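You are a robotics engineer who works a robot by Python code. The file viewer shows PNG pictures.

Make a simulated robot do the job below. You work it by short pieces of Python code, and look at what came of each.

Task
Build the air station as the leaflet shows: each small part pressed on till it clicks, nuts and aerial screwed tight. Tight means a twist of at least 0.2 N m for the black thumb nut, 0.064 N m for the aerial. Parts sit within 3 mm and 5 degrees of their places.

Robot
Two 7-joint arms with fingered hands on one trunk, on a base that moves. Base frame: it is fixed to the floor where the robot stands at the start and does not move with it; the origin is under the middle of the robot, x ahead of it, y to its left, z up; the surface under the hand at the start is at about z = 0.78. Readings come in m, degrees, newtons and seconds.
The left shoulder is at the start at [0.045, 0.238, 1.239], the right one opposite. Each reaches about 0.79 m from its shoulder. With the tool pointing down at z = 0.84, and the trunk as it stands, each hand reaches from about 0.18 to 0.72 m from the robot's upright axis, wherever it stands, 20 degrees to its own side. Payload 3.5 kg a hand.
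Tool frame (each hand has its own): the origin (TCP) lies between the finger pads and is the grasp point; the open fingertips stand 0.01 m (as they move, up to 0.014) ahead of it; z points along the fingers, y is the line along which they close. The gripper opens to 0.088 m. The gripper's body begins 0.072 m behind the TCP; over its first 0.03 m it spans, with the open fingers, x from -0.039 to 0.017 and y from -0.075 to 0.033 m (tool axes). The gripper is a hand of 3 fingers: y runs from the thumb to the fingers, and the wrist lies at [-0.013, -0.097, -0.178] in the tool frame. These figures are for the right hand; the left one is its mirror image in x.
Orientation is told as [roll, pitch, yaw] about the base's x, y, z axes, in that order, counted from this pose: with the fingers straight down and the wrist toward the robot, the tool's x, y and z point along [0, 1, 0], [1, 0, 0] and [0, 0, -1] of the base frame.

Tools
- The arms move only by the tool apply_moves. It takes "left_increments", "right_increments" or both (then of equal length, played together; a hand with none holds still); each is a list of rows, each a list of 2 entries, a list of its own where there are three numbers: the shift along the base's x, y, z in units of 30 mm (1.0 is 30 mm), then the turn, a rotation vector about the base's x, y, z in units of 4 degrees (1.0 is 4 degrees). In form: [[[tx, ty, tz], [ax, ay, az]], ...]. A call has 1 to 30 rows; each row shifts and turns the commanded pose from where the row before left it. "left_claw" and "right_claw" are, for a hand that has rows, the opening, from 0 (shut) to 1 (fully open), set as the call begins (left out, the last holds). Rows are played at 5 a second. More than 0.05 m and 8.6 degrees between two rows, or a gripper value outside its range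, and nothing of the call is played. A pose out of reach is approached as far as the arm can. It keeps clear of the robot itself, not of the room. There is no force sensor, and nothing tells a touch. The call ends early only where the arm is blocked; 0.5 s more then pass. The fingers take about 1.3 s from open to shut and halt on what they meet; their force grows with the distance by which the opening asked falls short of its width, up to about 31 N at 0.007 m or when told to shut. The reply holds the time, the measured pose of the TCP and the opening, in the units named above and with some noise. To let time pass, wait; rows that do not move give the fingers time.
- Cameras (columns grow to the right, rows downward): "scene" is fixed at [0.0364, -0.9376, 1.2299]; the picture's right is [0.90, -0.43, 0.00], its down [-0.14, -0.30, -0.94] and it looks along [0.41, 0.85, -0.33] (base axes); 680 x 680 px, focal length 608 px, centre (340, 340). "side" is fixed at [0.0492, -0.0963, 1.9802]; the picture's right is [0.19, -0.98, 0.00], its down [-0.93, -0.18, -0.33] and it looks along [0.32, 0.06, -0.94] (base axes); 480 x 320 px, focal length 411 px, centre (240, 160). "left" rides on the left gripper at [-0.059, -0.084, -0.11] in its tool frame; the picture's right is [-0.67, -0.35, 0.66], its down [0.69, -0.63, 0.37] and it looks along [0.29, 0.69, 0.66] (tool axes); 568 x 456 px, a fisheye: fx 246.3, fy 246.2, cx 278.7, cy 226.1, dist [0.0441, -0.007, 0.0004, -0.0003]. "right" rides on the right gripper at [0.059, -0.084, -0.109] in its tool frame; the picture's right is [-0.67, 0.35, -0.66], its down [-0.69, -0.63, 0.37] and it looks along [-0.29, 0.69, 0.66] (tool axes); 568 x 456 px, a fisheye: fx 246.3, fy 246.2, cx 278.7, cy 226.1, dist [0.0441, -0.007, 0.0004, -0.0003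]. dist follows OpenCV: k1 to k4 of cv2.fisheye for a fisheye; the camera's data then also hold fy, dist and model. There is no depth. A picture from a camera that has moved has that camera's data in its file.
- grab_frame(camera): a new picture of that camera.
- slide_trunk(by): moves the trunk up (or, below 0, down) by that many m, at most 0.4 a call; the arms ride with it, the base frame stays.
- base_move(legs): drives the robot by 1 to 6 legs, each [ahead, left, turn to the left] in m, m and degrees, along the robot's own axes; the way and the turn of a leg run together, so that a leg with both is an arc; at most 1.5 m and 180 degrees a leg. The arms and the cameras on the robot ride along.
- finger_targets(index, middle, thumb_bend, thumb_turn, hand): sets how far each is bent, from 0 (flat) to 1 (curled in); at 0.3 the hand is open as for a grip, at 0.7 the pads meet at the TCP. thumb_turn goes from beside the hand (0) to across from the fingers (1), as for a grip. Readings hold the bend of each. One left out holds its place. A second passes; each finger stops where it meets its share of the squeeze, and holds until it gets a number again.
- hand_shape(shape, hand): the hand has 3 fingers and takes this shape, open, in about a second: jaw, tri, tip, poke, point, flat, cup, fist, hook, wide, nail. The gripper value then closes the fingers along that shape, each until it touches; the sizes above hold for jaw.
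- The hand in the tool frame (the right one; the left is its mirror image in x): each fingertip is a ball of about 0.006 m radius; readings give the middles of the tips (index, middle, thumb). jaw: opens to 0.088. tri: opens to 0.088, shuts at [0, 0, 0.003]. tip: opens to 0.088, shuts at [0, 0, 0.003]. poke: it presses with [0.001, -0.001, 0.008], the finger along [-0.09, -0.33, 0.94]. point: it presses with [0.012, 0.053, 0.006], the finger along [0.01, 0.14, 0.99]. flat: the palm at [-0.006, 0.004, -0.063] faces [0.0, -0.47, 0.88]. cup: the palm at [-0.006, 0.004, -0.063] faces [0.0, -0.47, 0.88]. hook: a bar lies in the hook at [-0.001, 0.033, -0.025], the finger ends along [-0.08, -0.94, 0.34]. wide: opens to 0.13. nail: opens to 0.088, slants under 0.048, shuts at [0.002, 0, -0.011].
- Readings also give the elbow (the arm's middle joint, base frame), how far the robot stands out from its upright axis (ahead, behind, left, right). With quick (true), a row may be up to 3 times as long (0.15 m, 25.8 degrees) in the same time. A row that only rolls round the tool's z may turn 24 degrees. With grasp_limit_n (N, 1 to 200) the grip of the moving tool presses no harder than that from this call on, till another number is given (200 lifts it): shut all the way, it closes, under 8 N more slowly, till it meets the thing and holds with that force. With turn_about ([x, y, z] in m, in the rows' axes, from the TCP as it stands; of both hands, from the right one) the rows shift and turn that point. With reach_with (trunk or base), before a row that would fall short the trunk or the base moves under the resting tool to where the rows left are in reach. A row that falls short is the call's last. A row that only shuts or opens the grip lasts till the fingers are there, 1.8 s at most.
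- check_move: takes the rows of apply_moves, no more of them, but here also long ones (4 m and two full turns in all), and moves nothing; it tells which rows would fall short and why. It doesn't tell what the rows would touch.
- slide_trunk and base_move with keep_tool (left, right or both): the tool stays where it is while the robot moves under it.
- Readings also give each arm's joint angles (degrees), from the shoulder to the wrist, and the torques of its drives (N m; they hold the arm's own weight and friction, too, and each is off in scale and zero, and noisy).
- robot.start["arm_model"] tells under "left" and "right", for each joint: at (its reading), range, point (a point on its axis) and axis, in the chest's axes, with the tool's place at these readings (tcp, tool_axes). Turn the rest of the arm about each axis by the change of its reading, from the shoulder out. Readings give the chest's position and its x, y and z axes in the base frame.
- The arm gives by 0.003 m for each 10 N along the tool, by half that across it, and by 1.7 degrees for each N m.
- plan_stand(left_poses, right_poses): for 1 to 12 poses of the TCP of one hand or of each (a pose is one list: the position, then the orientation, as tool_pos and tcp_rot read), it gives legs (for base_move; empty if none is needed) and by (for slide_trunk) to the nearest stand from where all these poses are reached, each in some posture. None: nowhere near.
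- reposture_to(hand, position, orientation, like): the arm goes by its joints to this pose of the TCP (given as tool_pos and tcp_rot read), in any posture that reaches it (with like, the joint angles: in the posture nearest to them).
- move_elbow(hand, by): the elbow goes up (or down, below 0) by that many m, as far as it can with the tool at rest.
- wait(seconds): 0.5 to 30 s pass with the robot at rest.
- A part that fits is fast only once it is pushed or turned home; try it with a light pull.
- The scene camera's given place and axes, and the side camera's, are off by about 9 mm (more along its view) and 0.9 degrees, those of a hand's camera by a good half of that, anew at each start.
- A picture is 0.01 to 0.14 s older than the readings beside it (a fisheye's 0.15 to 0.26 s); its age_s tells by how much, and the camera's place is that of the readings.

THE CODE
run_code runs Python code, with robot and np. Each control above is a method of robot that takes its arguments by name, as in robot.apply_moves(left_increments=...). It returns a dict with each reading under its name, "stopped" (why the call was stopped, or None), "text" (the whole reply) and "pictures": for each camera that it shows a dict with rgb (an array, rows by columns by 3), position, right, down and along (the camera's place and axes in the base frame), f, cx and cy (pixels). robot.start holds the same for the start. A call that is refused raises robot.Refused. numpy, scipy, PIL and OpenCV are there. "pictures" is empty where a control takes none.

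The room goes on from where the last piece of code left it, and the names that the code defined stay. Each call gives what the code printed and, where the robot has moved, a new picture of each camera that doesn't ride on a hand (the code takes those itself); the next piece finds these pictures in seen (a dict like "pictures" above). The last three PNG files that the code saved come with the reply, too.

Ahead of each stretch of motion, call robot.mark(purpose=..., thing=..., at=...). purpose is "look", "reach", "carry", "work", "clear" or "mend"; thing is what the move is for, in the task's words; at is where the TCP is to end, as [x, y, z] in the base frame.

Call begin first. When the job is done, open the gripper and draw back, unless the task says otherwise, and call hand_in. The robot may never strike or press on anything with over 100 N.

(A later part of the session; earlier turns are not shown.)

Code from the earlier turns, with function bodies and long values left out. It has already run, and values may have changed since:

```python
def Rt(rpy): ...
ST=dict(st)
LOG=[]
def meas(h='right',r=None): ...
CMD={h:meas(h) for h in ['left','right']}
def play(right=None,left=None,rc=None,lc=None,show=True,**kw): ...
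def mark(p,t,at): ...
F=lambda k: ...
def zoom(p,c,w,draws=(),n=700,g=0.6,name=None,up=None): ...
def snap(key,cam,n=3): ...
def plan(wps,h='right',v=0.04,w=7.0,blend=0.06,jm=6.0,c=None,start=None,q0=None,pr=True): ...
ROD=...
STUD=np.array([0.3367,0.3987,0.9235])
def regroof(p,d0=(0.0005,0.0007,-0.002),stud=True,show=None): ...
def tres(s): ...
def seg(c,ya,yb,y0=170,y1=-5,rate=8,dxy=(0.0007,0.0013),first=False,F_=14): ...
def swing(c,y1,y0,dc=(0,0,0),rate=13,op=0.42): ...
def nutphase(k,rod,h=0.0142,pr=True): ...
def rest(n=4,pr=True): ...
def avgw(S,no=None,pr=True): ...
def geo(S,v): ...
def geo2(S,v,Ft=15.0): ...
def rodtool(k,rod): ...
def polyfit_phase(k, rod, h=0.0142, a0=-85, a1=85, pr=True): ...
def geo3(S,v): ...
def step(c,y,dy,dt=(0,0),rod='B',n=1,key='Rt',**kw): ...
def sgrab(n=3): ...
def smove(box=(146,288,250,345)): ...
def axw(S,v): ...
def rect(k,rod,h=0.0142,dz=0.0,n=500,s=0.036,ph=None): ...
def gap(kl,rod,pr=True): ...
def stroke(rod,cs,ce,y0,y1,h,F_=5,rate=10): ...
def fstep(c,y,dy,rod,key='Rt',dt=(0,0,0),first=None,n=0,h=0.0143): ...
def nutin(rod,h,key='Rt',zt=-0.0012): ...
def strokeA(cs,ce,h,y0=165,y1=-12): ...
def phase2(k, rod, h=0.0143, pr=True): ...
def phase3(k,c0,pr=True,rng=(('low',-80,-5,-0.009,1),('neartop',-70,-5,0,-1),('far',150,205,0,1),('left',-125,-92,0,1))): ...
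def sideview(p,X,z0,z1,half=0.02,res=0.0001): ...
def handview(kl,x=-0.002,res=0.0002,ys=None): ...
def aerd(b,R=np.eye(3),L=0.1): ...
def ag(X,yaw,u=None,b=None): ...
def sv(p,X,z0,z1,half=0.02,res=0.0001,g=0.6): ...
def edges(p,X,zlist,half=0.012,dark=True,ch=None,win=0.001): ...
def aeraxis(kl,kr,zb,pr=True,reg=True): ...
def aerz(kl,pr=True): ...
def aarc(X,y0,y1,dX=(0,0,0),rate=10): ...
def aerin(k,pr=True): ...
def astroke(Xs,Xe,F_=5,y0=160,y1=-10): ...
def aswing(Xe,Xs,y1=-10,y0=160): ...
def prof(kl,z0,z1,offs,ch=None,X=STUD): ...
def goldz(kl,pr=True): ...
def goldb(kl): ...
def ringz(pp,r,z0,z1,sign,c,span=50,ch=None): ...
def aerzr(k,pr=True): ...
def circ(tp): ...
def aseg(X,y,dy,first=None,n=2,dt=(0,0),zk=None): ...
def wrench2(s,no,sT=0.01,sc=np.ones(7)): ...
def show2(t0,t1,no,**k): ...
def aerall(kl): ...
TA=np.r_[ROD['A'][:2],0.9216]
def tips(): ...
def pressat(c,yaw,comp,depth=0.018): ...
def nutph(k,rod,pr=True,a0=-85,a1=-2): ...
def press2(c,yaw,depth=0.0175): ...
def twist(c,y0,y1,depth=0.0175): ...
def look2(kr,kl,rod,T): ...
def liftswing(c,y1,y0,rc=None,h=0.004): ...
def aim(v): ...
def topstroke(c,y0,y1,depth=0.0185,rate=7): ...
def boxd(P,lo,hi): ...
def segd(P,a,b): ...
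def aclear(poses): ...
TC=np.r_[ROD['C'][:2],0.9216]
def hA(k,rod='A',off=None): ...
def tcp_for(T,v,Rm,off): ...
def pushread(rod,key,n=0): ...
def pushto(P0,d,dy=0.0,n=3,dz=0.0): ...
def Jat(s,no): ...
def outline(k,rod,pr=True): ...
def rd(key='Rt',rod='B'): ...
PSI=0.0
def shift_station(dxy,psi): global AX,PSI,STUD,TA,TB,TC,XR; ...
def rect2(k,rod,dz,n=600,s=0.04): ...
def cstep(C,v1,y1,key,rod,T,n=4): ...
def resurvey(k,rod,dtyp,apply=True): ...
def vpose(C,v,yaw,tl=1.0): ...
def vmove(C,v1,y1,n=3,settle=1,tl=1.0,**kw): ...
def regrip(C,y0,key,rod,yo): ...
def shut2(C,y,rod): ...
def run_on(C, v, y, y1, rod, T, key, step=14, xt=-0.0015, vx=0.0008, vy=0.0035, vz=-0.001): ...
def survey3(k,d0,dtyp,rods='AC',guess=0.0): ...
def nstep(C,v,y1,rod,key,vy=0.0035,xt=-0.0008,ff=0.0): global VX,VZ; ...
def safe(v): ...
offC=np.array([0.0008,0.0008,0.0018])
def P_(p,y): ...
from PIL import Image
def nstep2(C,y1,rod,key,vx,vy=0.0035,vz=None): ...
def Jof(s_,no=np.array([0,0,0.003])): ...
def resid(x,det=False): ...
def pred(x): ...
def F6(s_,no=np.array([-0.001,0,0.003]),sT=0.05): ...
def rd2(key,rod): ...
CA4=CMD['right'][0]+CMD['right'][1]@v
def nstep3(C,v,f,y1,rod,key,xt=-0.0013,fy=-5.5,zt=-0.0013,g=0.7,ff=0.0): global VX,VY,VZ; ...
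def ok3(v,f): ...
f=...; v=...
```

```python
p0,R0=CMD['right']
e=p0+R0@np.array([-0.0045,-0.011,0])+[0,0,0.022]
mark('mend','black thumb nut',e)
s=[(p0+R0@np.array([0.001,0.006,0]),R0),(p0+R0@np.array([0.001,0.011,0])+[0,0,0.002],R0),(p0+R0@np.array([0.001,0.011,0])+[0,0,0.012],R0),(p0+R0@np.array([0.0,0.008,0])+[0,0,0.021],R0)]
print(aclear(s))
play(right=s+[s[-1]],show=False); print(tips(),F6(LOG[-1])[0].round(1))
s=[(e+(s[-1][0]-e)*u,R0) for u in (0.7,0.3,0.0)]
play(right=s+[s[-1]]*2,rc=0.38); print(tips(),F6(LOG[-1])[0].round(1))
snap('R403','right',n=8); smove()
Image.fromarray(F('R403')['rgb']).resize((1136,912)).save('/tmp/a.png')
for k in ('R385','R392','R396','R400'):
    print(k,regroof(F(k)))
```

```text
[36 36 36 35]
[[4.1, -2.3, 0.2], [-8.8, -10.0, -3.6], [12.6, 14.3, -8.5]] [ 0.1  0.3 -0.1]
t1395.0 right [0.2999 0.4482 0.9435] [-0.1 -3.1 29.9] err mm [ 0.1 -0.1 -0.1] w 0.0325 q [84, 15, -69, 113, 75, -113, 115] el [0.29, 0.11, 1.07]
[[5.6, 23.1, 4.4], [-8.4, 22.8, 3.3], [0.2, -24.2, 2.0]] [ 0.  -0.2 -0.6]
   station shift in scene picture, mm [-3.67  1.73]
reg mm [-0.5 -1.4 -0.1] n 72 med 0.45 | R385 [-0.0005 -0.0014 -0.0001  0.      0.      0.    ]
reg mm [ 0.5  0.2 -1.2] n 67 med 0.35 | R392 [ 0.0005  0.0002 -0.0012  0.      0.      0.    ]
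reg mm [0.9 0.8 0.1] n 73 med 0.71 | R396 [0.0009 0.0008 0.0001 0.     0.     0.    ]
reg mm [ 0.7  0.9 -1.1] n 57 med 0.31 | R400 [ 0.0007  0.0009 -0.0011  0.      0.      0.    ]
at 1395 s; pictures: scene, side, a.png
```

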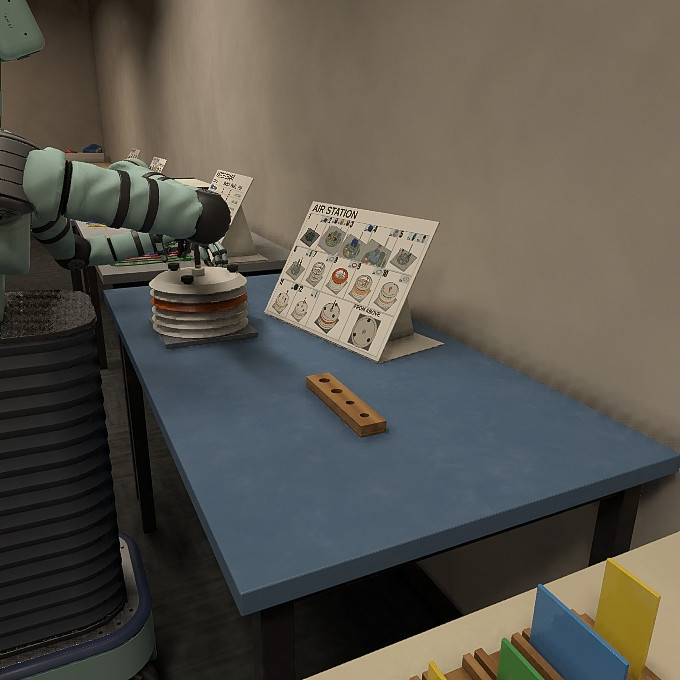

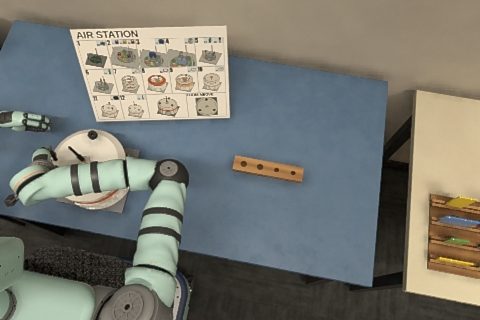

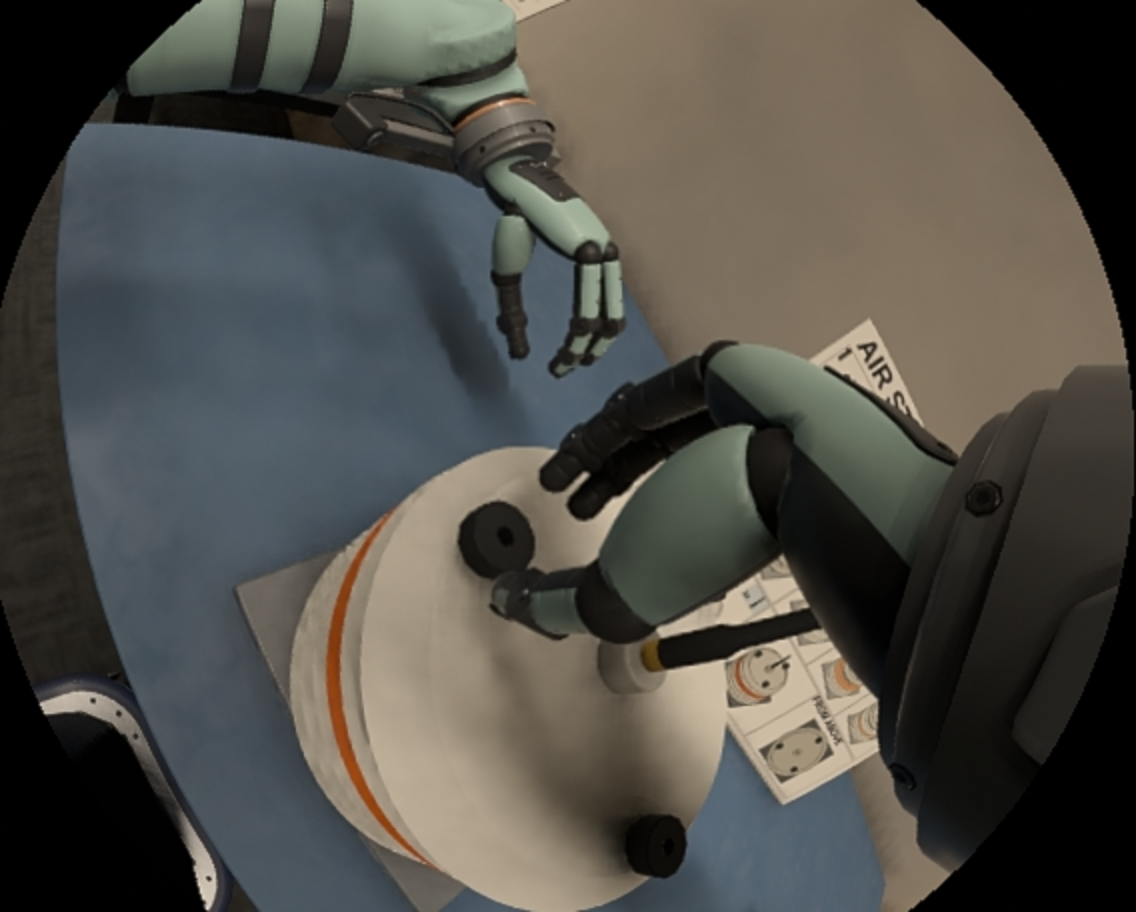

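```python
for d0 in [(0.006,0.003,-0.001),(0.008,0.006,-0.001)]:
    sh,ps=survey3('R403',d0,(0.0003,0.0),rods='AB',guess=2.0)
    print(sh,ps)
# same measure before the slip, as reference
survey3('R394',(0.0005,0.0005,-0.001),(0.0003,0.0),rods='AB',guess=0.0)
survey3('R387',(0.0005,0.0005,-0.001),(0.0003,0.0),rods='AB',guess=0.0)
```

```text
reg mm [ 4.5  5.7 -2. ] n 82 med 0.45 | A r 78.9 psi 2.6 B r 77.7 psi 4.2 shift [-4.2 -5.7]
[-0.0042 -0.0057] 3.379739916190741
reg mm [ 8.3  5.8 -3.4] n 55 med 1.30 | A r 77.7 psi 0.9 B r 75.1 psi 5.3 shift [-8.  -5.8]
[-0.008  -0.0058] 3.1072031178594
reg mm [ 0.3  0.6 -1.9] n 62 med 0.45 | A r 79.1 psi -0.2 B r 77.2 psi 0.0 shift [ 0.  -0.6]
reg mm [ 1.8  1.6 -1.2] n 68 med 0.46 | A r 79.3 psi -0.6 B r 80.2 psi -0.4 shift [-1.5 -1.6]
at 1395 s; pictures: none, as the robot has not moved
```

```python
for d0 in [(0.004,0.0045,-0.0015),(0.003,0.005,-0.001)]:
    sh,ps=survey3('R403',d0,(0.0003,0.0),rods='AB',guess=3.0); print(sh,ps)
shift_station(np.array([-0.0043,-0.0053]),3.4); print(PSI,ROD,STUD)
SREF=sgrab()
outline('R403','A'); 
try: outline('R403','B')
except Exception as e: print(e)
print(nutphase('R403','A'))
```

```text
reg mm [ 4.5  5.7 -2. ] n 82 med 0.43 | A r 78.9 psi 2.6 B r 77.7 psi 4.2 shift [-4.2 -5.7]
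[-0.0042 -0.0057] 3.379509620131331
reg mm [ 4.5  5.7 -2. ] n 82 med 0.44 | A r 78.9 psi 2.6 B r 77.7 psi 4.2 shift [-4.2 -5.7]
[-0.0042 -0.0057] 3.379421429247609
0.61913333078278 {'A': array([0.3   , 0.4519, 0.    ]), 'B': array([0.3015, 0.3168, 0.    ]), 'C': array([0.4178, 0.3857, 0.    ])} [0.3402 0.3836 0.9235]
R403 n 200 phase 8.6 rest [ 1.19  0.24 13.01  9.91] rms 0.12
R403 n 138 phase 16.2 rest [ 0.22 -0.58 12.96  9.87] rms 0.11
    in tool [ 3.1  1.9 19.6] phase 8.5 amp 0.20
(array([0.0031, 0.0019, 0.0196]), np.float64(8.46571844620596))
at 1395 s; pictures: none, as the robot has not moved
```

```python
for i in list(range(685,len(LOG))):
    s_=LOG[i]
    if s_['right_gripper_width']>0.03: print(); continue
    Ff,lv,t7,a=F6(s_); Rm=Rt(s_['right_tcp_rot']); W=np.array(s_['right_tool_pos'])+np.array(s_['right_fingertips'])@Rm.T
    print(i,'y%.0f'%s_['right_tcp_rot'][2],'z %.1f'%(s_['right_tool_pos'][2]*1000-921.6),'tips z',(W[:,2]*1000-921.6).round(1),'th',(np.array(s_['right_fingertips'][2])*1000).round(1),'w %.1f'%(s_['right_gripper_width']*1000),Ff.round(1),'%.2f'%((t7/1.1-lv)/a))
zoomim=zoom(F('R403'),np.r_[ROD['B'][:2],0.915],0.05,(),n=500,g=0.6)
```

```text
687 y130 z -0.4 tips z [-3.2 -3.3 -2.3] th [ -0.7 -17.5   1.9] w 13.6 [-3.9  1.9  0.5] 0.06
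688 y118 z -0.4 tips z [-4.7 -4.3 -2.3] th [ -1.8 -15.8   1.8] w 11.9 [-10.   -8.4  -0.7] 0.26
689 y105 z -0.2 tips z [-4.  -3.9 -0.8] th [  7.4 -12.2   0.5] w 11.9 [ -5.7 -11.9   0.2] 0.15
690 y93 z -0.5 tips z [-4.9 -4.9  5.5] th [ 8.5  9.3 -5.9] w 3.1 [  2.5 -18.7   1.4] 0.04
691 y93 z -3.8 tips z [-4.6 -2.4  2.1] th [ 1.2  9.5 -5.9] w 0.0 [ 3.7 -4.5 -1.9] 0.03
692 y93 z 15.4 tips z [15.8 17.3 23.8] th [-0.5 15.7 -8.4] w 0.0 [ 0.1 -0.1 -0.5] 0.01



696 y130 z -1.9 tips z [-4.9 -7.3 -4.9] th [  0.7 -23.4   2.9] w 16.5 [ 0.2 -1.3  0.8] -0.01
697 y120 z -4.7 tips z [-6.8 -5.9 -1.4] th [-5.6 -0.4 -3.3] w 4.7 [ 13.5 -11.3  -4. ] -0.18




702 y127 z -1.1 tips z [-4.5 -3.2 -5.1] th [  0.6 -20.9   3. ] w 17.2 [ 0.6 -0.6 -0.2] -0.01
703 y126 z -0.9 tips z [-4.7 -3.7 -3.8] th [ -2.4 -18.1   2. ] w 11.6 [ 1.  -2.9  0.8] 0.07
704 y116 z -2.2 tips z [-5.6 -4.1 -5.2] th [ -4.2 -15.4   2.1] w 10.4 [ 0.7 -8.8 -1.5] 0.04
705 y106 z -1.0 tips z [-5.  -4.1 -3.4] th [ -0.8 -16.2   1.5] w 10.1 [ 0.8 -6.1 -1.7] 0.16
706 y96 z -1.2 tips z [-3.9 -4.6 -4.5] th [ -0.2 -17.    2.3] w 10.0 [ 1.6 -7.1  0.1] 0.14
707 y86 z -1.2 tips z [-4.6 -3.4 -4.3] th [ -1.3 -15.5   2.3] w 10.2 [-2.5 -5.6 -1. ] 0.24
708 y72 z -0.9 tips z [-4.2 -4.7 -3.6] th [ -3.6 -16.1   1.8] w 10.5 [-3.9 -5.4 -1.5] 0.21
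709 y72 z -2.1 tips z [-5.7 -5.4 -5.5] th [ -4.6 -20.5   2.3] w 21.8 [-0.1  0.4  0. ] 0.03

711 y128 z 1.3 tips z [-2.1 -1.  -2. ] th [ -0.1 -20.    2.2] w 17.6 [ 0.5 -1.8 -0.2] -0.07
712 y116 z 0.1 tips z [-3.5 -3.5 -2.8] th [ -3.8 -15.7   2. ] w 13.1 [-3.9 -6.9 -0.7] 0.06
713 y106 z -0.2 tips z [-3.5 -3.4 -2.3] th [ -4.6 -15.9   1.2] w 12.3 [-6.2 -5.7 -1.2] 0.20
714 y95 z -0.6 tips z [-3.9 -3.4 -2.8] th [ -3.8 -14.8   1.4] w 12.4 [-0.2 -9.  -1.1] 0.22
715 y83 z -0.5 tips z [-3.4 -3.3 -2.7] th [ -3.  -15.7   1.2] w 12.4 [ 2.9 -9.4  0.2] 0.25
716 y72 z -1.3 tips z [-3.9 -4.   8.8] th [12.5 13.1 -9.4] w 3.5 [ -2.1 -18.   -1.3] 0.05
717 y72 z -1.1 tips z [-2.5 -2.1  8.5] th [13.2 13.6 -8.9] w 0.0 [-0.5 -4.6 -2. ] 0.07
718 y73 z 18.7 tips z [18.7 22.4 27.9] th [13.2 13.6 -8.9] w 0.0 [0.1 0.1 0.1] 0.05



722 y124 z 0.0 tips z [-1.7 -2.  -3.2] th [  0.1 -18.4   2.2] w 19.5 [-0.3  0.3 -0.4] 0.03
723 y113 z -0.1 tips z [-3.9 -2.4 -3.1] th [ -2.6 -14.9   2.2] w 11.3 [-3.9 -3.9  0.6] 0.15
724 y102 z -0.1 tips z [-3.2 -2.  -3. ] th [ -3.4 -15.6   2.1] w 12.0 [-1.3 -5.2 -1.9] 0.13
725 y91 z -0.3 tips z [-3.5 -2.2 -2.6] th [ -3.1 -14.9   1.5] w 11.8 [-0.3 -6.3  0.1] 0.18
726 y80 z -0.4 tips z [-3.4 -2.3 -3.5] th [ -2.4 -15.4   2.2] w 11.8 [ 1.5 -4.1  0.5] 0.30
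727 y69 z -0.2 tips z [-3.9 -2.1 -3.2] th [ -2.4 -15.4   2.2] w 11.8 [ 3.8 -4.8  2.8] 0.28
728 y58 z -0.2 tips z [-3.5 -1.7 -3.3] th [ -2.4 -15.4   2.2] w 11.1 [ 4.  -4.6  1. ] 0.34




733 y72 z -1.2 tips z [-5.  -5.3 -4.5] th [  0.  -20.3   2.3] w 17.3 [-0.1 -1.9 -0.2] -0.01
734 y60 z -2.0 tips z [-4.9 -4.8 -4. ] th [ -2.4 -15.7   1.1] w 10.2 [-1.5 -6.5 -2.6] 0.06
735 y49 z -2.1 tips z [-4.9 -4.5 -4.3] th [ -3.5 -14.9   1.3] w 8.9 [ 1.  -4.2 -1.7] 0.04
736 y38 z -2.1 tips z [-5.  -4.5 -4.8] th [ -2.8 -15.6   1.8] w 9.0 [ 3.1 -2.6 -0.7] 0.15
737 y28 z -0.7 tips z [-3.7 -3.2 -3.4] th [ -1.7 -16.1   1.8] w 8.9 [ 7.  -2.4 -1.2] 0.21
738 y18 z -0.7 tips z [-3.7 -3.1 -3.4] th [ -1.7 -16.1   1.8] w 9.0 [ 7.5 -2.6 -0.7] 0.19
739 y9 z -1.2 tips z [-4.2 -3.6 -3.7] th [ -1.2 -16.5   1.6] w 9.0 [ 9.8 -3.2  0.1] 0.18
740 y2 z -2.0 tips z [-5.1 -3.8 -4.1] th [ -5.4 -14.1   1.3] w 9.5 [ 9.8 -3.9 -1. ] -0.16
741 y2 z -0.8 tips z [-4.1 -2.3 -3.3] th [ -5.7 -18.3   1.5] w 19.3 [ 4.9 -0.  -0.9] -0.10

743 y72 z 0.2 tips z [-1.8 -2.  -3.2] th [  0.3 -19.5   2.4] w 19.6 [-0.1 -0.5 -0.4] -0.04
744 y60 z -0.4 tips z [-2.3 -2.4 -2.9] th [ -2.2 -15.9   1.6] w 15.1 [-2.  -6.4 -0.9] 0.10
745 y50 z -1.3 tips z [-4.1 -3.6 -2.9] th [ -2.9 -15.1   0.8] w 14.4 [-0.6 -6.2  0.4] 0.04
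746 y40 z -1.3 tips z [-3.6 -3.6 -3. ] th [ -5.5 -15.2   0.9] w 13.8 [ 2.5 -5.2 -0.1] 0.17
747 y30 z -2.1 tips z [-3.8 -4.  -3.3] th [ -1.3 -14.    0.4] w 14.2 [12.2 -5.4 -1. ] -0.00
748 y30 z -0.1 tips z [-2.1 -2.5 -1.9] th [ -2.8 -19.1   0.7] w 25.9 [ 1.1  0.1 -0.7] -0.04

750 y74 z -0.5 tips z [-2.7 -3.  -3.5] th [ -0.1 -18.5   2.1] w 21.2 [ 0.3  0.8 -0.5] 0.04
751 y63 z -1.4 tips z [-3.6 -2.8 -3.3] th [ -1.9 -15.    1.1] w 14.0 [-2.3 -4.4  0.2] 0.13
752 y54 z -1.3 tips z [-3.5 -4.1 -2.9] th [ -3.4 -14.1   0.8] w 13.9 [-5.1 -4.9 -1.5] 0.27
753 y48 z -1.1 tips z [-3.6 -4.3 -3.7] th [ -3.7 -14.3   1.8] w 14.0 [-5.5 -6.3 -0.2] 0.33
754 y40 z -1.1 tips z [-2.9 -4.1 -4. ] th [ -2.6 -14.6   2. ] w 14.1 [-5.3 -7.2  0.3] 0.25
755 y30 z -0.6 tips z [-1.6 -3.5  8.7] th [12.6 14.3 -8.5] w 0.9 [ -3.7 -13.1   0.2] 0.06
756 y30 z 19.1 tips z [18.8 22.2 28.3] th [12.6 14.3 -8.5] w 0.0 [ 0.1  0.3 -0.1] -0.02
at 1395 s; pictures: none, as the robot has not moved
```

```python
CA5=CMD['right'][0]+CMD['right'][1]@np.array([0.0031,0.0019,0.0196]); print(CA5,CA5-TA)
CA5=np.r_[0.5*(CA5[:2]+TA[:2]+[0.0012,0.0001]),0.9233]
mark('reach','black thumb nut',vpose(CA5,(-0.0003,-0.001,-0.0003),70)[0])
v0=CMD['right'][1].T@(CA5-CMD['right'][0])
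s=[vpose(CA5,(v0[0]*(1-a)-0.0003*a,v0[1]*(1-a)-0.001*a,v0[2]*(1-b_)-0.0003*b_),30+40*c_) for a,b_,c_ in zip((0.3,0.7,1,1,1,1,1),(0.02,0.1,0.3,0.55,0.8,0.95,1),(0.1,0.27,0.45,0.63,0.8,0.93,1))]
print(aclear(s))
play(right=s+[s[-1]]*2,rc=0.38,show=False); v,f,Tz,ph=rd2('R404','A'); smove()
CA6=CMD['right'][0]+CMD['right'][1]@v; print(CA5,CA6)
```

```text
[0.3008 0.4524 0.9241] [0.0008 0.0005 0.0025]
[34 34 32 24 16 11  8]
t1396.9 yaw 70.1 F [-0.1 -0.2 -0.1] TWIST 0.07 nut [-0.7  0.  -0.9] err [ 0.5 -1.5  1.5] [[5.6, 23.1, 4.4], [-8.4, 22.8, 3.3], [0.2, -24.2, 2.0]] ph 14.5 outline 10.4
   station shift in scene picture, mm [0.17 0.16]
[0.301  0.4522 0.9233] [0.3018 0.453  0.924 ]
at 1397 s; pictures: scene, side
```

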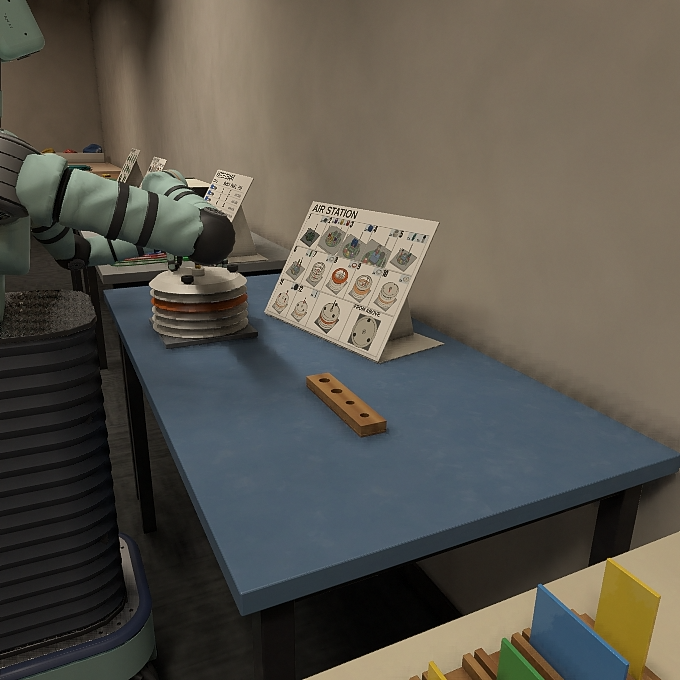

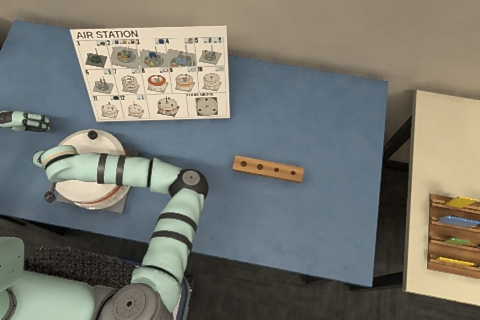

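```python
def rd2(key,rod):
    snap(key,'right',n=8); v,ph=nutphase(key,rod,pr=False); Ff,lv,t7,a=F6(LOG[-1],np.r_[v[:2],0.003]); Rm=Rt(ST['right_tcp_rot'])
    try: o_=outline(key,rod,pr=False)
    except Exception: o_=np.nan
    Tz=(t7/1.03-lv)/a
    print('t%.1f yaw %.1f'%(ST['time'],ST['right_tcp_rot'][2]),'F',Ff.round(1),'TWIST %.2f'%Tz,'nut',(v*1000).round(1),'err',(Rm.T@(meas()[0]-CMD['right'][0])*1000).round(1),tips(),'ph %.1f outline %.1f'%(ph,o_)); return v,Ff,Tz,o_
CA7=np.array([0.3014,0.4526,0.9232])
mark('work','black thumb nut',vpose(CA7,(-0.001,0,-0.0012),30)[0])
vmove(CA7,(-0.0002,-0.0012,-0.0007),70,n=2,settle=2,rc=0.0,grasp_limit_n=7)
VX,VY,VZ=0.0001,0.003,-0.0005
vmove(CA7,(VX,VY,VZ),57,n=5,rc=0.0,grasp_limit_n=200); v,f,Tz,ph=rd2('R405','A')
```

```text
t1399.7 yaw 57.0 F [-0.9 -5.2 -1.4] TWIST 0.11 nut [-0.8  1.  -1.1] err [0.6 2.  3. ] [[6.8, 12.7, 3.9], [-9.3, 13.0, 2.1], [-5.0, -15.6, 1.8]] ph 10.2 outline 23.6
at 1400 s; pictures: scene, side
```

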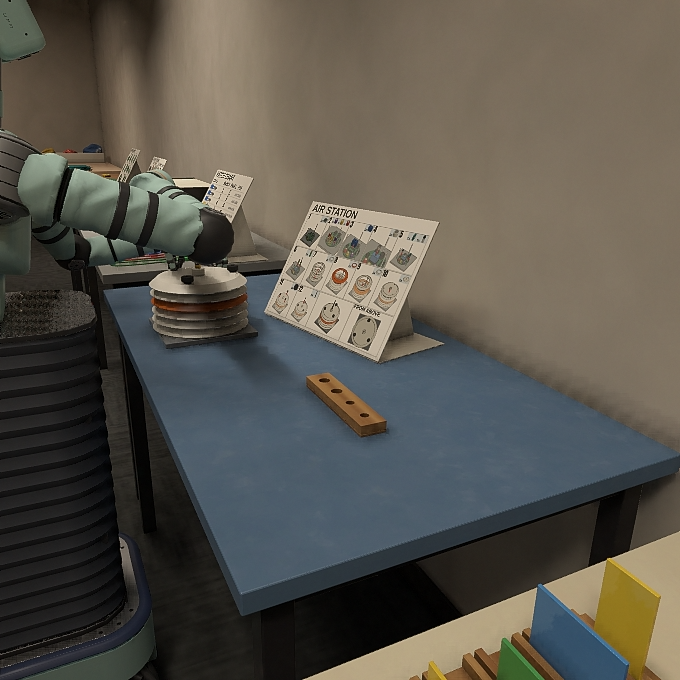

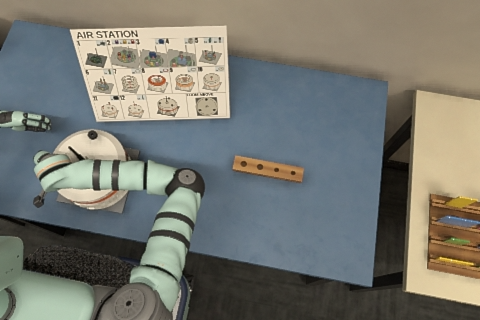

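```python
v,f,Tz,ph=nstep3(CA7,v,f,49,'A','R406',xt=-0.0015,fy=-4.5,ff=0.0)
smove()
```

```text
cmd [-0.4  2.8 -0.6]
t1400.7 yaw 49.2 F [-3.5 -5.3  0. ] TWIST 0.19 nut [-2.   1.3 -1.3] err [1.5 1.3 0.8] [[6.8, 12.7, 3.9], [-11.7, 12.9, 4.7], [-1.7, -14.9, 2.6]] ph 10.1 outline 6.4
   station shift in scene picture, mm [-0.11  0.1 ]
at 1401 s; pictures: scene, side
```

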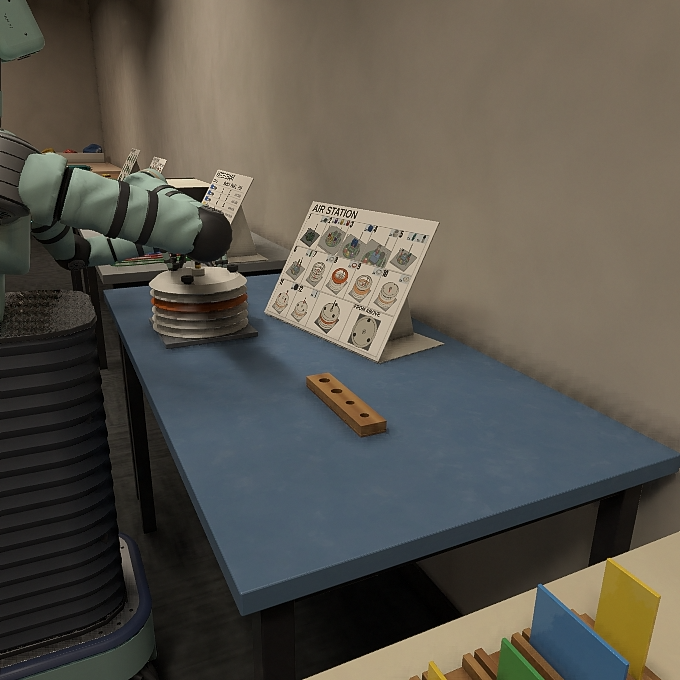

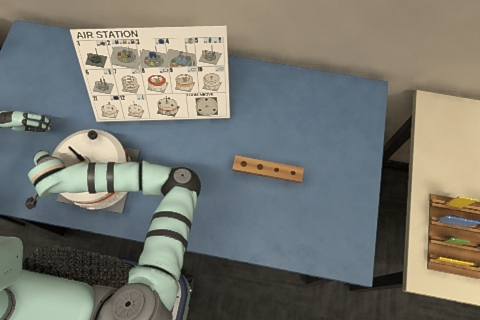

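```python
v,f,Tz,ph=nstep3(CA7,v,f,41,'A','R407',xt=-0.0008,fy=-4.5,ff=0.0003)
smove()
```

```text
cmd [ 0.8  2.6 -0.6]
t1401.6 yaw 41.6 F [-7.5 -4.8 -0.3] TWIST 0.36 nut [-2.7  1.  -1.4] err [4.5 0.7 1.2] [[5.5, 13.3, 4.0], [-9.9, 13.4, 3.9], [-2.8, -15.2, 1.8]] ph 9.9 outline 27.1
   station shift in scene picture, mm [-0.22 -0.01]
at 1402 s; pictures: scene, side
```

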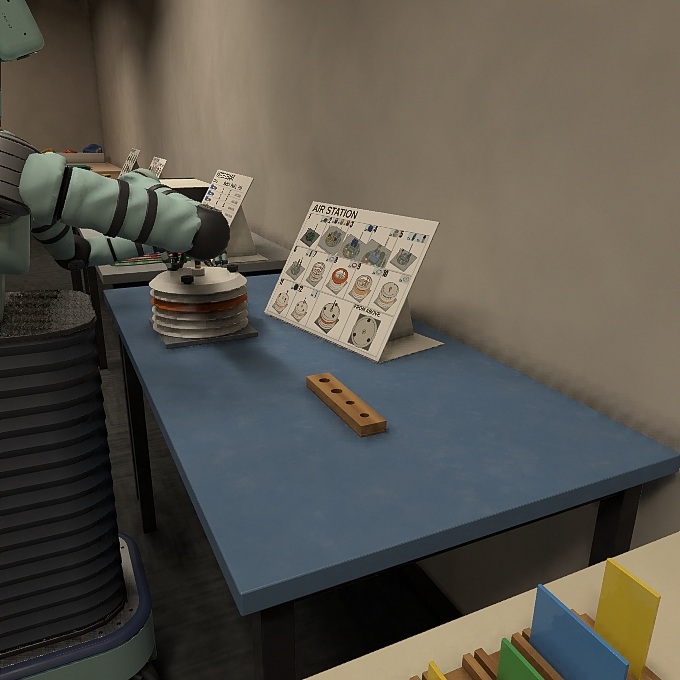

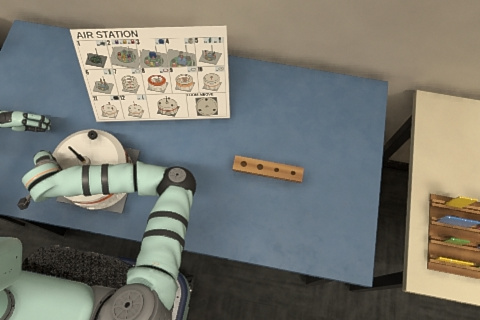

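```python
def tw(n=10,no=(-0.002,0.001,0.003)):
    S=[]
    for i in range(n):
        r=robot.grab_frame(camera='side'); s_=dict(ST); s_.update({k:x for k,x in r.items() if k!='pictures'}); S.append(s_)
    o_=[F6(s_,np.array(no)) for s_ in S]; T=np.array([(x[2]/1.03-x[1])/x[3] for x in o_])
    print('t %.1f..%.1f'%(S[0]['time'],S[-1]['time']),'F',np.mean([x[0] for x in o_],0).round(1),'twist',T.round(2),'mean %.3f'%T.mean(),S[-1]['right_fingertips']); return T.mean()
tw()
outline('R407','A'); outline('R406','A'); outline('R405','A')
ims=[zoom(F(k),np.r_[ROD['A'][:2],0.917],0.05,(),n=400,g=0.6)['rgb'] for k in ('R404','R405','R406','R407')]
Image.fromarray(np.hstack(ims)).save('/tmp/a.png')
```

```text
t 1401.6..1401.6 F [-7.5 -4.8 -0.3] twist [0.36 0.36 0.36 0.36 0.36 0.36 0.36 0.36 0.36 0.36] mean 0.361 [[0.0055, 0.0133, 0.004], [-0.0099, 0.0134, 0.0039], [-0.0028, -0.0152, 0.0018]]
R407 n 65 phase 27.1 rest [ 3.09 -1.84 15.84  9.  ] rms 0.48
R406 n 70 phase 6.4 rest [ 1.49  0.31 13.11 10.28] rms 0.14
R405 n 77 phase 23.6 rest [ 0.54  0.18 12.6   8.98] rms 0.82
at 1402 s; pictures: a.png
```

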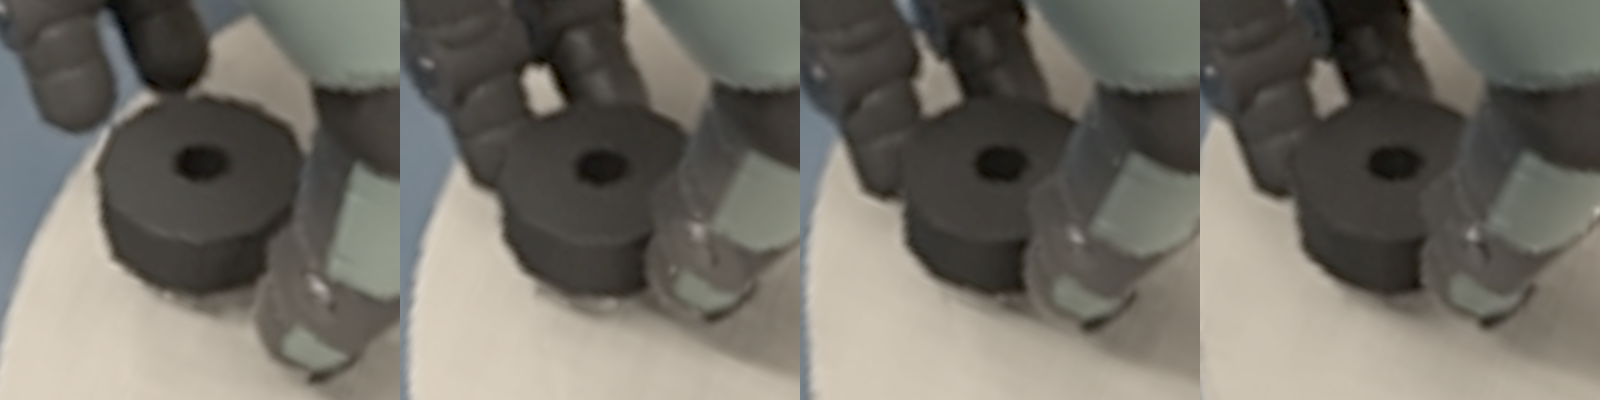

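```python
def tw(n=3,no=(-0.002,0.001,0.003)):
    S=rest(n,False); o_=[F6(s_,np.array(no)) for s_ in S]; T=np.array([(x[2]/1.03-x[1])/x[3] for x in o_])
    print('t %.1f'%S[-1]['time'],'F',np.array([x[0] for x in o_]).round(1).tolist(),'twist',T.round(2),'mean %.3f'%T.mean(),tips()); return T.mean()
tw(3); v,f,Tz,ph=rd2('R408','A')
```

```text
t 1403.3 F [[-6.8, -4.4, -0.3], [-8.8, -10.8, -4.3], [-3.7, -15.3, -0.9]] twist [0.33 0.03 0.  ] mean 0.121 [[4.7, 5.2, 3.4], [-8.8, 3.1, 1.6], [13.5, 12.9, -8.5]]
t1403.3 yaw 40.8 F [ -3.7 -15.2  -0.9] TWIST 0.06 nut [-0.9 -9.4 -2.8] err [0.2 5.4 2.2] [[4.7, 5.2, 3.4], [-8.8, 3.1, 1.6], [13.5, 12.9, -8.5]] ph 7.6 outline 5.9
at 1403 s; pictures: scene, side
```

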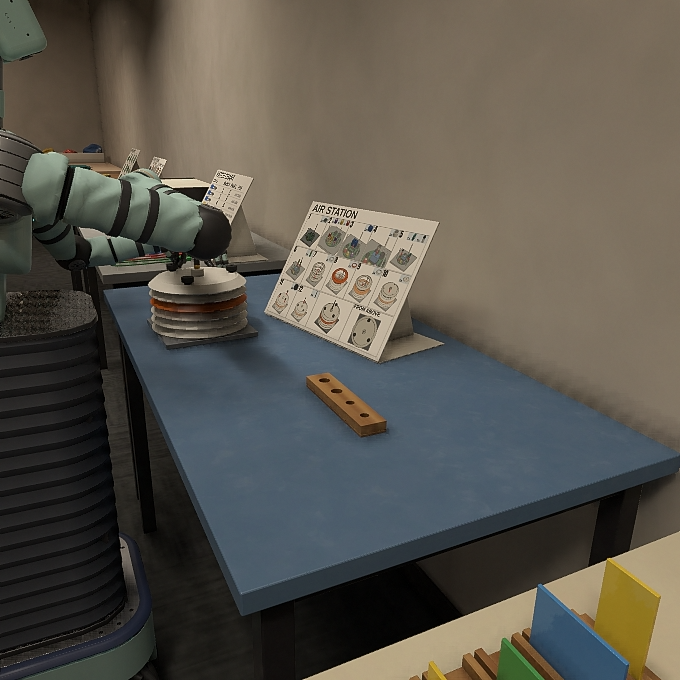

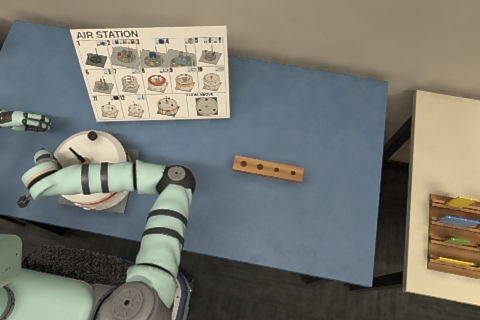

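```python
p0,R0=CMD['right']
e=p0+R0@np.array([-0.001,-0.005,0])+[0,0,0.024]
mark('mend','black thumb nut',e)
s=[(p0+R0@np.array([0.0,0.007,0]),R0),(p0+R0@np.array([0.0,0.013,0])+[0,0,0.002],R0),(p0+R0@np.array([0.0,0.013,0])+[0,0,0.012],R0),(p0+R0@np.array([0.0,0.010,0])+[0,0,0.022],R0)]
print(aclear(s))
play(right=s+[s[-1]],show=False); print(tips(),F6(LOG[-1])[0].round(1))
s=[(e+(s[-1][0]-e)*u,R0) for u in (0.7,0.3,0.0)]
play(right=s+[s[-1]]*2,rc=0.38); print(tips(),F6(LOG[-1])[0].round(1))
snap('R409','right',n=8); smove()
Image.fromarray(F('R409')['rgb']).resize((1136,912)).save('/tmp/a.png')
for d0 in [(0.003,0.004,-0.0015),(0.005,0.006,-0.001)]:
    sh,ps=survey3('R409',d0,(0.0003,0.0),rods='AB',guess=3.0); print(sh,ps)
```

```text
[30 28 32 34]
[[4.3, -1.7, 2.0], [-9.3, -9.2, -3.7], [13.3, 10.3, -7.7]] [-0.1 -0.8 -0.9]
t1406.0 right [0.2962 0.4463 0.9444] [ 0.1 -2.8 40.9] err mm [-0.6  0.  -1.8] w 0.0328 q [81, 17, -66, 115, 73, -104, 99] el [0.29, 0.09, 1.07]
[[5.2, 22.1, 3.3], [-8.3, 23.2, 3.0], [-0.5, -23.5, 1.7]] [ 0.  -0.1 -0.4]
   station shift in scene picture, mm [-1.77  1.32]
reg mm [ 3.2  3.3 -1.5] n 74 med 0.72 | A r 79.0 psi 1.0 B r 77.6 psi 2.4 shift [-2.9 -3.3]
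[-0.0029 -0.0033] 1.7061298056163423
reg mm [ 3.2  3.3 -1.4] n 73 med 0.75 | A r 79.0 psi 1.0 B r 77.7 psi 2.4 shift [-2.9 -3.3]
[-0.0029 -0.0033] 1.7196643692955376
at 1406 s; pictures: scene, side, a.png
```

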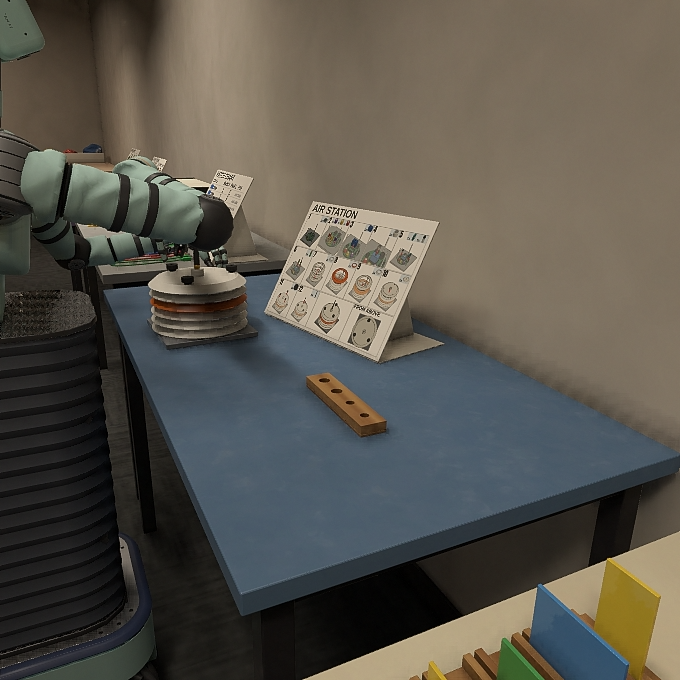

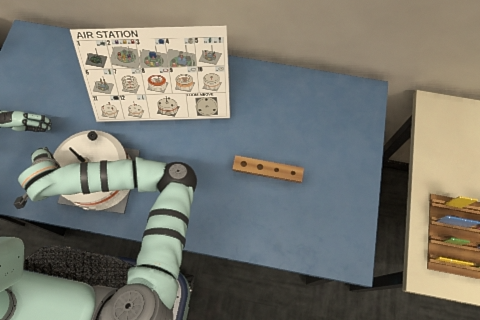

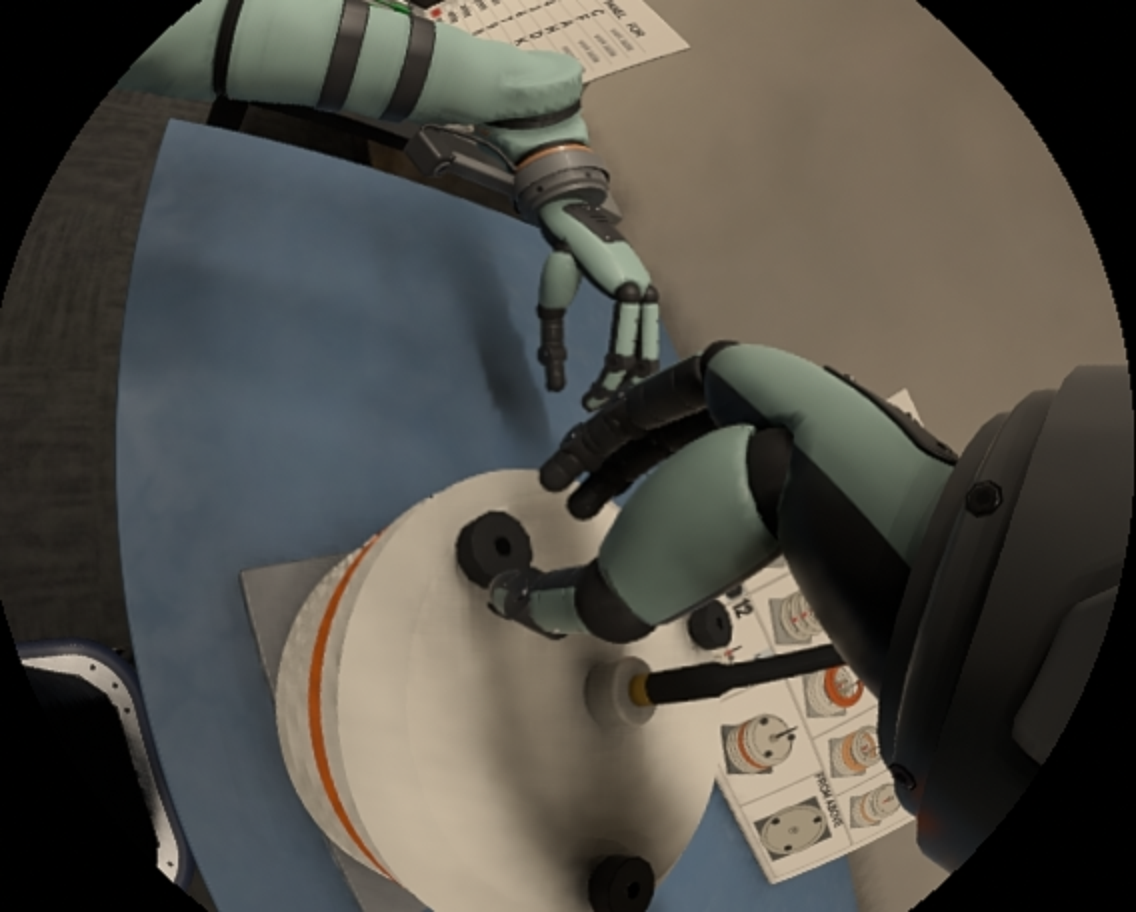

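```python
shift_station(np.array([-0.0029,-0.0033]),1.8); print(PSI,ROD,STUD)
SREF=sgrab()
outline('R409','A'); print(nutphase('R409','A'))
try: outline('R409','C')
except Exception as e: print(e)
phC=(0.7+PSI)%30; print('C phase',phC)
yC=123
goal=vpose(TC+offC,(-0.0005,-0.001,0.009),yC)
for via in ([P_((0.285,0.465,1.02),44),P_((0.34,0.455,1.07),78),P_((0.413,0.41,1.035),112),P_((0.417,0.39,0.975),122)],
            [P_((0.30,0.47,1.0),44),P_((0.36,0.46,1.04),70),P_((0.42,0.42,1.01),100),P_((0.418,0.39,0.96),120)],
            [P_((0.31,0.47,0.98),40),P_((0.38,0.46,1.03),55),P_((0.425,0.42,1.0),90),P_((0.418,0.39,0.96),118)]):
    s=plan(via+[goal],blend=0.04); print(aclear(s))
for y in (140,130,123,110,100,90,80,70,60): print(y,aclear([vpose(TC+offC,(-0.0005,-0.001,-0.001),y)]),end=' ')
```

```text
2.4191333307827803 {'A': array([0.295 , 0.4473, 0.    ]), 'B': array([0.3007, 0.3124, 0.    ]), 'C': array([0.4148, 0.3848, 0.    ])} [0.3373 0.3803 0.9235]
R409 n 187 phase 6.0 rest [ 1.2   0.45 12.9  10.29] rms 0.18
    in tool [ 1.2 -0.3 22. ] phase 7.7 amp 0.10
(array([ 0.0012, -0.0003,  0.022 ]), np.float64(7.718467695835767))
R409 n 183 phase 4.2 rest [ 0.98 -0.56 12.79 11.58] rms 0.34
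C phase 3.1191333307827804
rows 27 q2 max 19 q range [75, 11, -66, 61, 73, -116, -30] [88, 19, -36, 115, 129, -95, 99] end [75, 11, -37, 61, 125, -114, -30] ikerr 0.0001 elbow z min 1.04 end el [0.28 0.11 1.04]
[39 55 62 60 57 52 45 37 29 24 22 22 24 24 23 20 20 25 32 41 48 54 55 52 48 45 44]
rows 26 q2 max 19 q range [76, 13, -66, 61, 73, -111, -31] [86, 19, -39, 115, 127, -90, 99] end [76, 13, -40, 61, 127, -111, -31] ikerr 0.0001 elbow z min 1.05 end el [0.28 0.1  1.05]
[39 49 54 52 45 37 28 21 17 17 18 18 17 15 16 23 33 43 51 58 61 62 57 50 47 44]
rows 27 q2 max 19 q range [77, 13, -66, 62, 73, -110, -32] [86, 19, -41, 115, 128, -87, 99] end [77, 13, -41, 62, 128, -110, -32] ikerr 0.0001 elbow z min 1.05 end el [0.29 0.1  1.05]
[37 42 44 44 35 25 20 19 21 24 25 24 23 24 28 34 41 49 55 60 63 64 61 56 50 46 44]
140 [30] 130 [39] 123 [44] 110 [51] 100 [54] 90 [54] 80 [43] 70 [29] 60 [16]
at 1406 s; pictures: none, as the robot has not moved
```

```python
mark('reach','black thumb nut',goal[0])
play(right=s+[s[-1]],rc=0.38)
v,f,Tz,ph=rd2('R410','C'); outline('R410','C'); smove()
CC=CMD['right'][0]+CMD['right'][1]@v; print(CC,CC-TC)
Image.fromarray(F('R410')['rgb']).resize((1136,912)).save('/tmp/a.png')
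```

```text
t1411.8 right [0.4144 0.3864 0.9307] [  0.   -3.3 123. ] err mm [-0.5  0.6 -1.7] w 0.0327 q [77, 14, -42, 63, 128, -110, -32] el [0.29, 0.1, 1.05]
t1411.8 yaw 123.0 F [-0.4 -0.3 -0.5] TWIST 0.00 nut [ 0.5 -1.6 11. ] err [0.  0.7 1.8] [[5.2, 22.1, 3.3], [-8.3, 23.2, 3.0], [-0.5, -23.5, 1.7]] ph 7.4 outline 3.8
R410 n 159 phase 3.8 rest [ 0.98  0.33 13.04 10.21] rms 0.14
   station shift in scene picture, mm [0.2  0.19]
[0.415  0.3846 0.9214] [ 0.0002 -0.0002 -0.0002]
at 1412 s; pictures: scene, side, a.png
```

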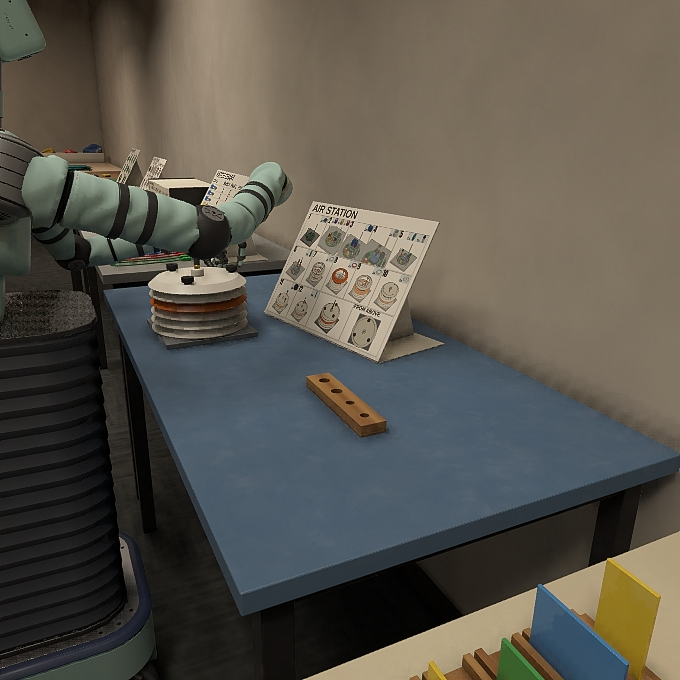

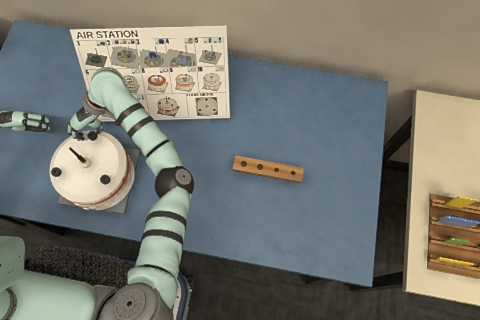

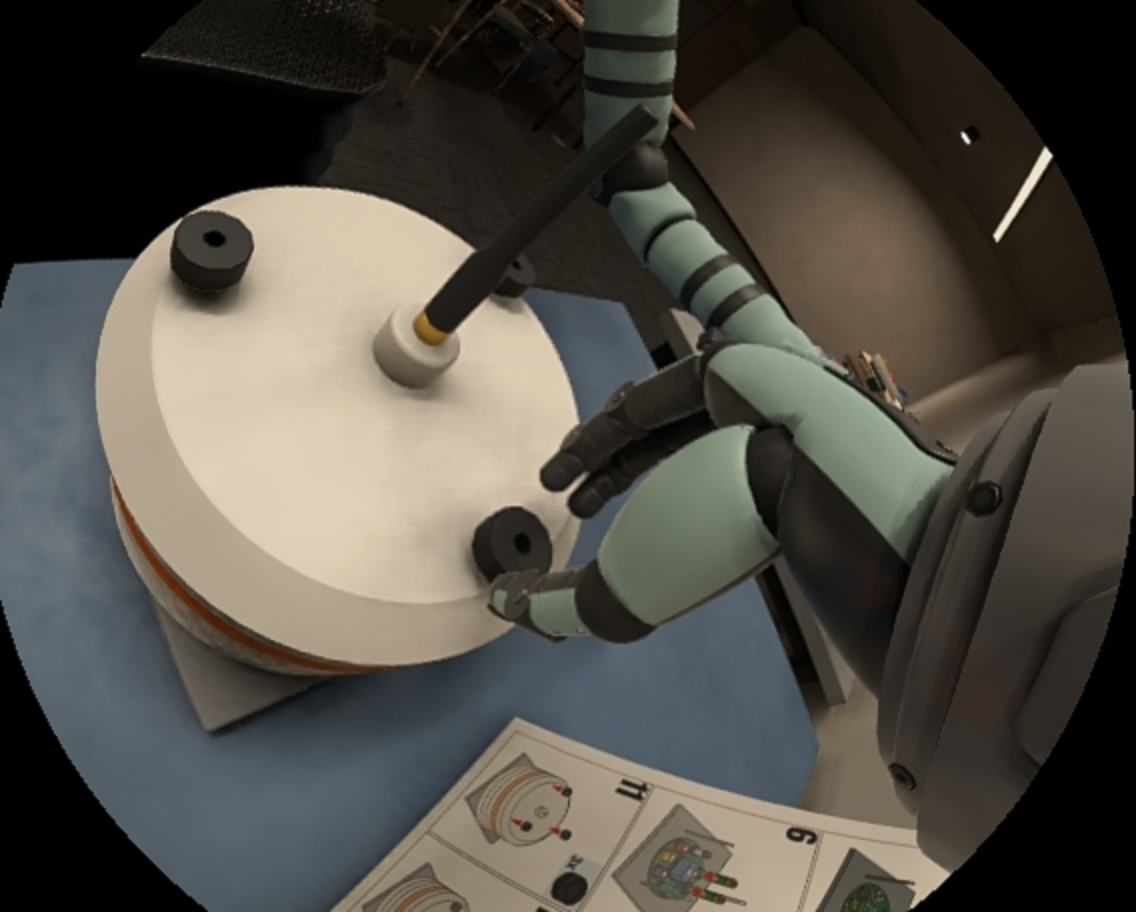

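```python
CC=np.array([0.4150,0.3848,0.9228])
mark('reach','black thumb nut',vpose(CC,(-0.0003,-0.0012,-0.0007),yC)[0])
vmove(CC,(-0.0003,-0.0012,-0.0007),yC,n=3,settle=0)
mark('work','black thumb nut',vpose(CC,(-0.001,0,-0.0012),85)[0])
vmove(CC,(-0.0003,-0.0012,-0.0007),yC,n=2,settle=2,rc=0.0,grasp_limit_n=7)
VX,VY,VZ=-0.0002,0.0026,-0.0006
vmove(CC,(VX,VY,VZ),110,n=5,rc=0.0,grasp_limit_n=200); v,f,Tz,ph=rd2('R411','C'); print(ST['right_tool_pos'])
```

```text
t1415.9 yaw 110.3 F [-0.1 -4.4 -0.8] TWIST 0.03 nut [-1.7  0.5 -1.5] err [1.9 2.5 1.2] [[5.3, 12.4, 2.9], [-8.9, 13.3, 3.2], [-1.9, -15.8, 2.2]] ph 5.3 outline 1.3
[0.413, 0.3841, 0.921]
at 1416 s; pictures: scene, side
```

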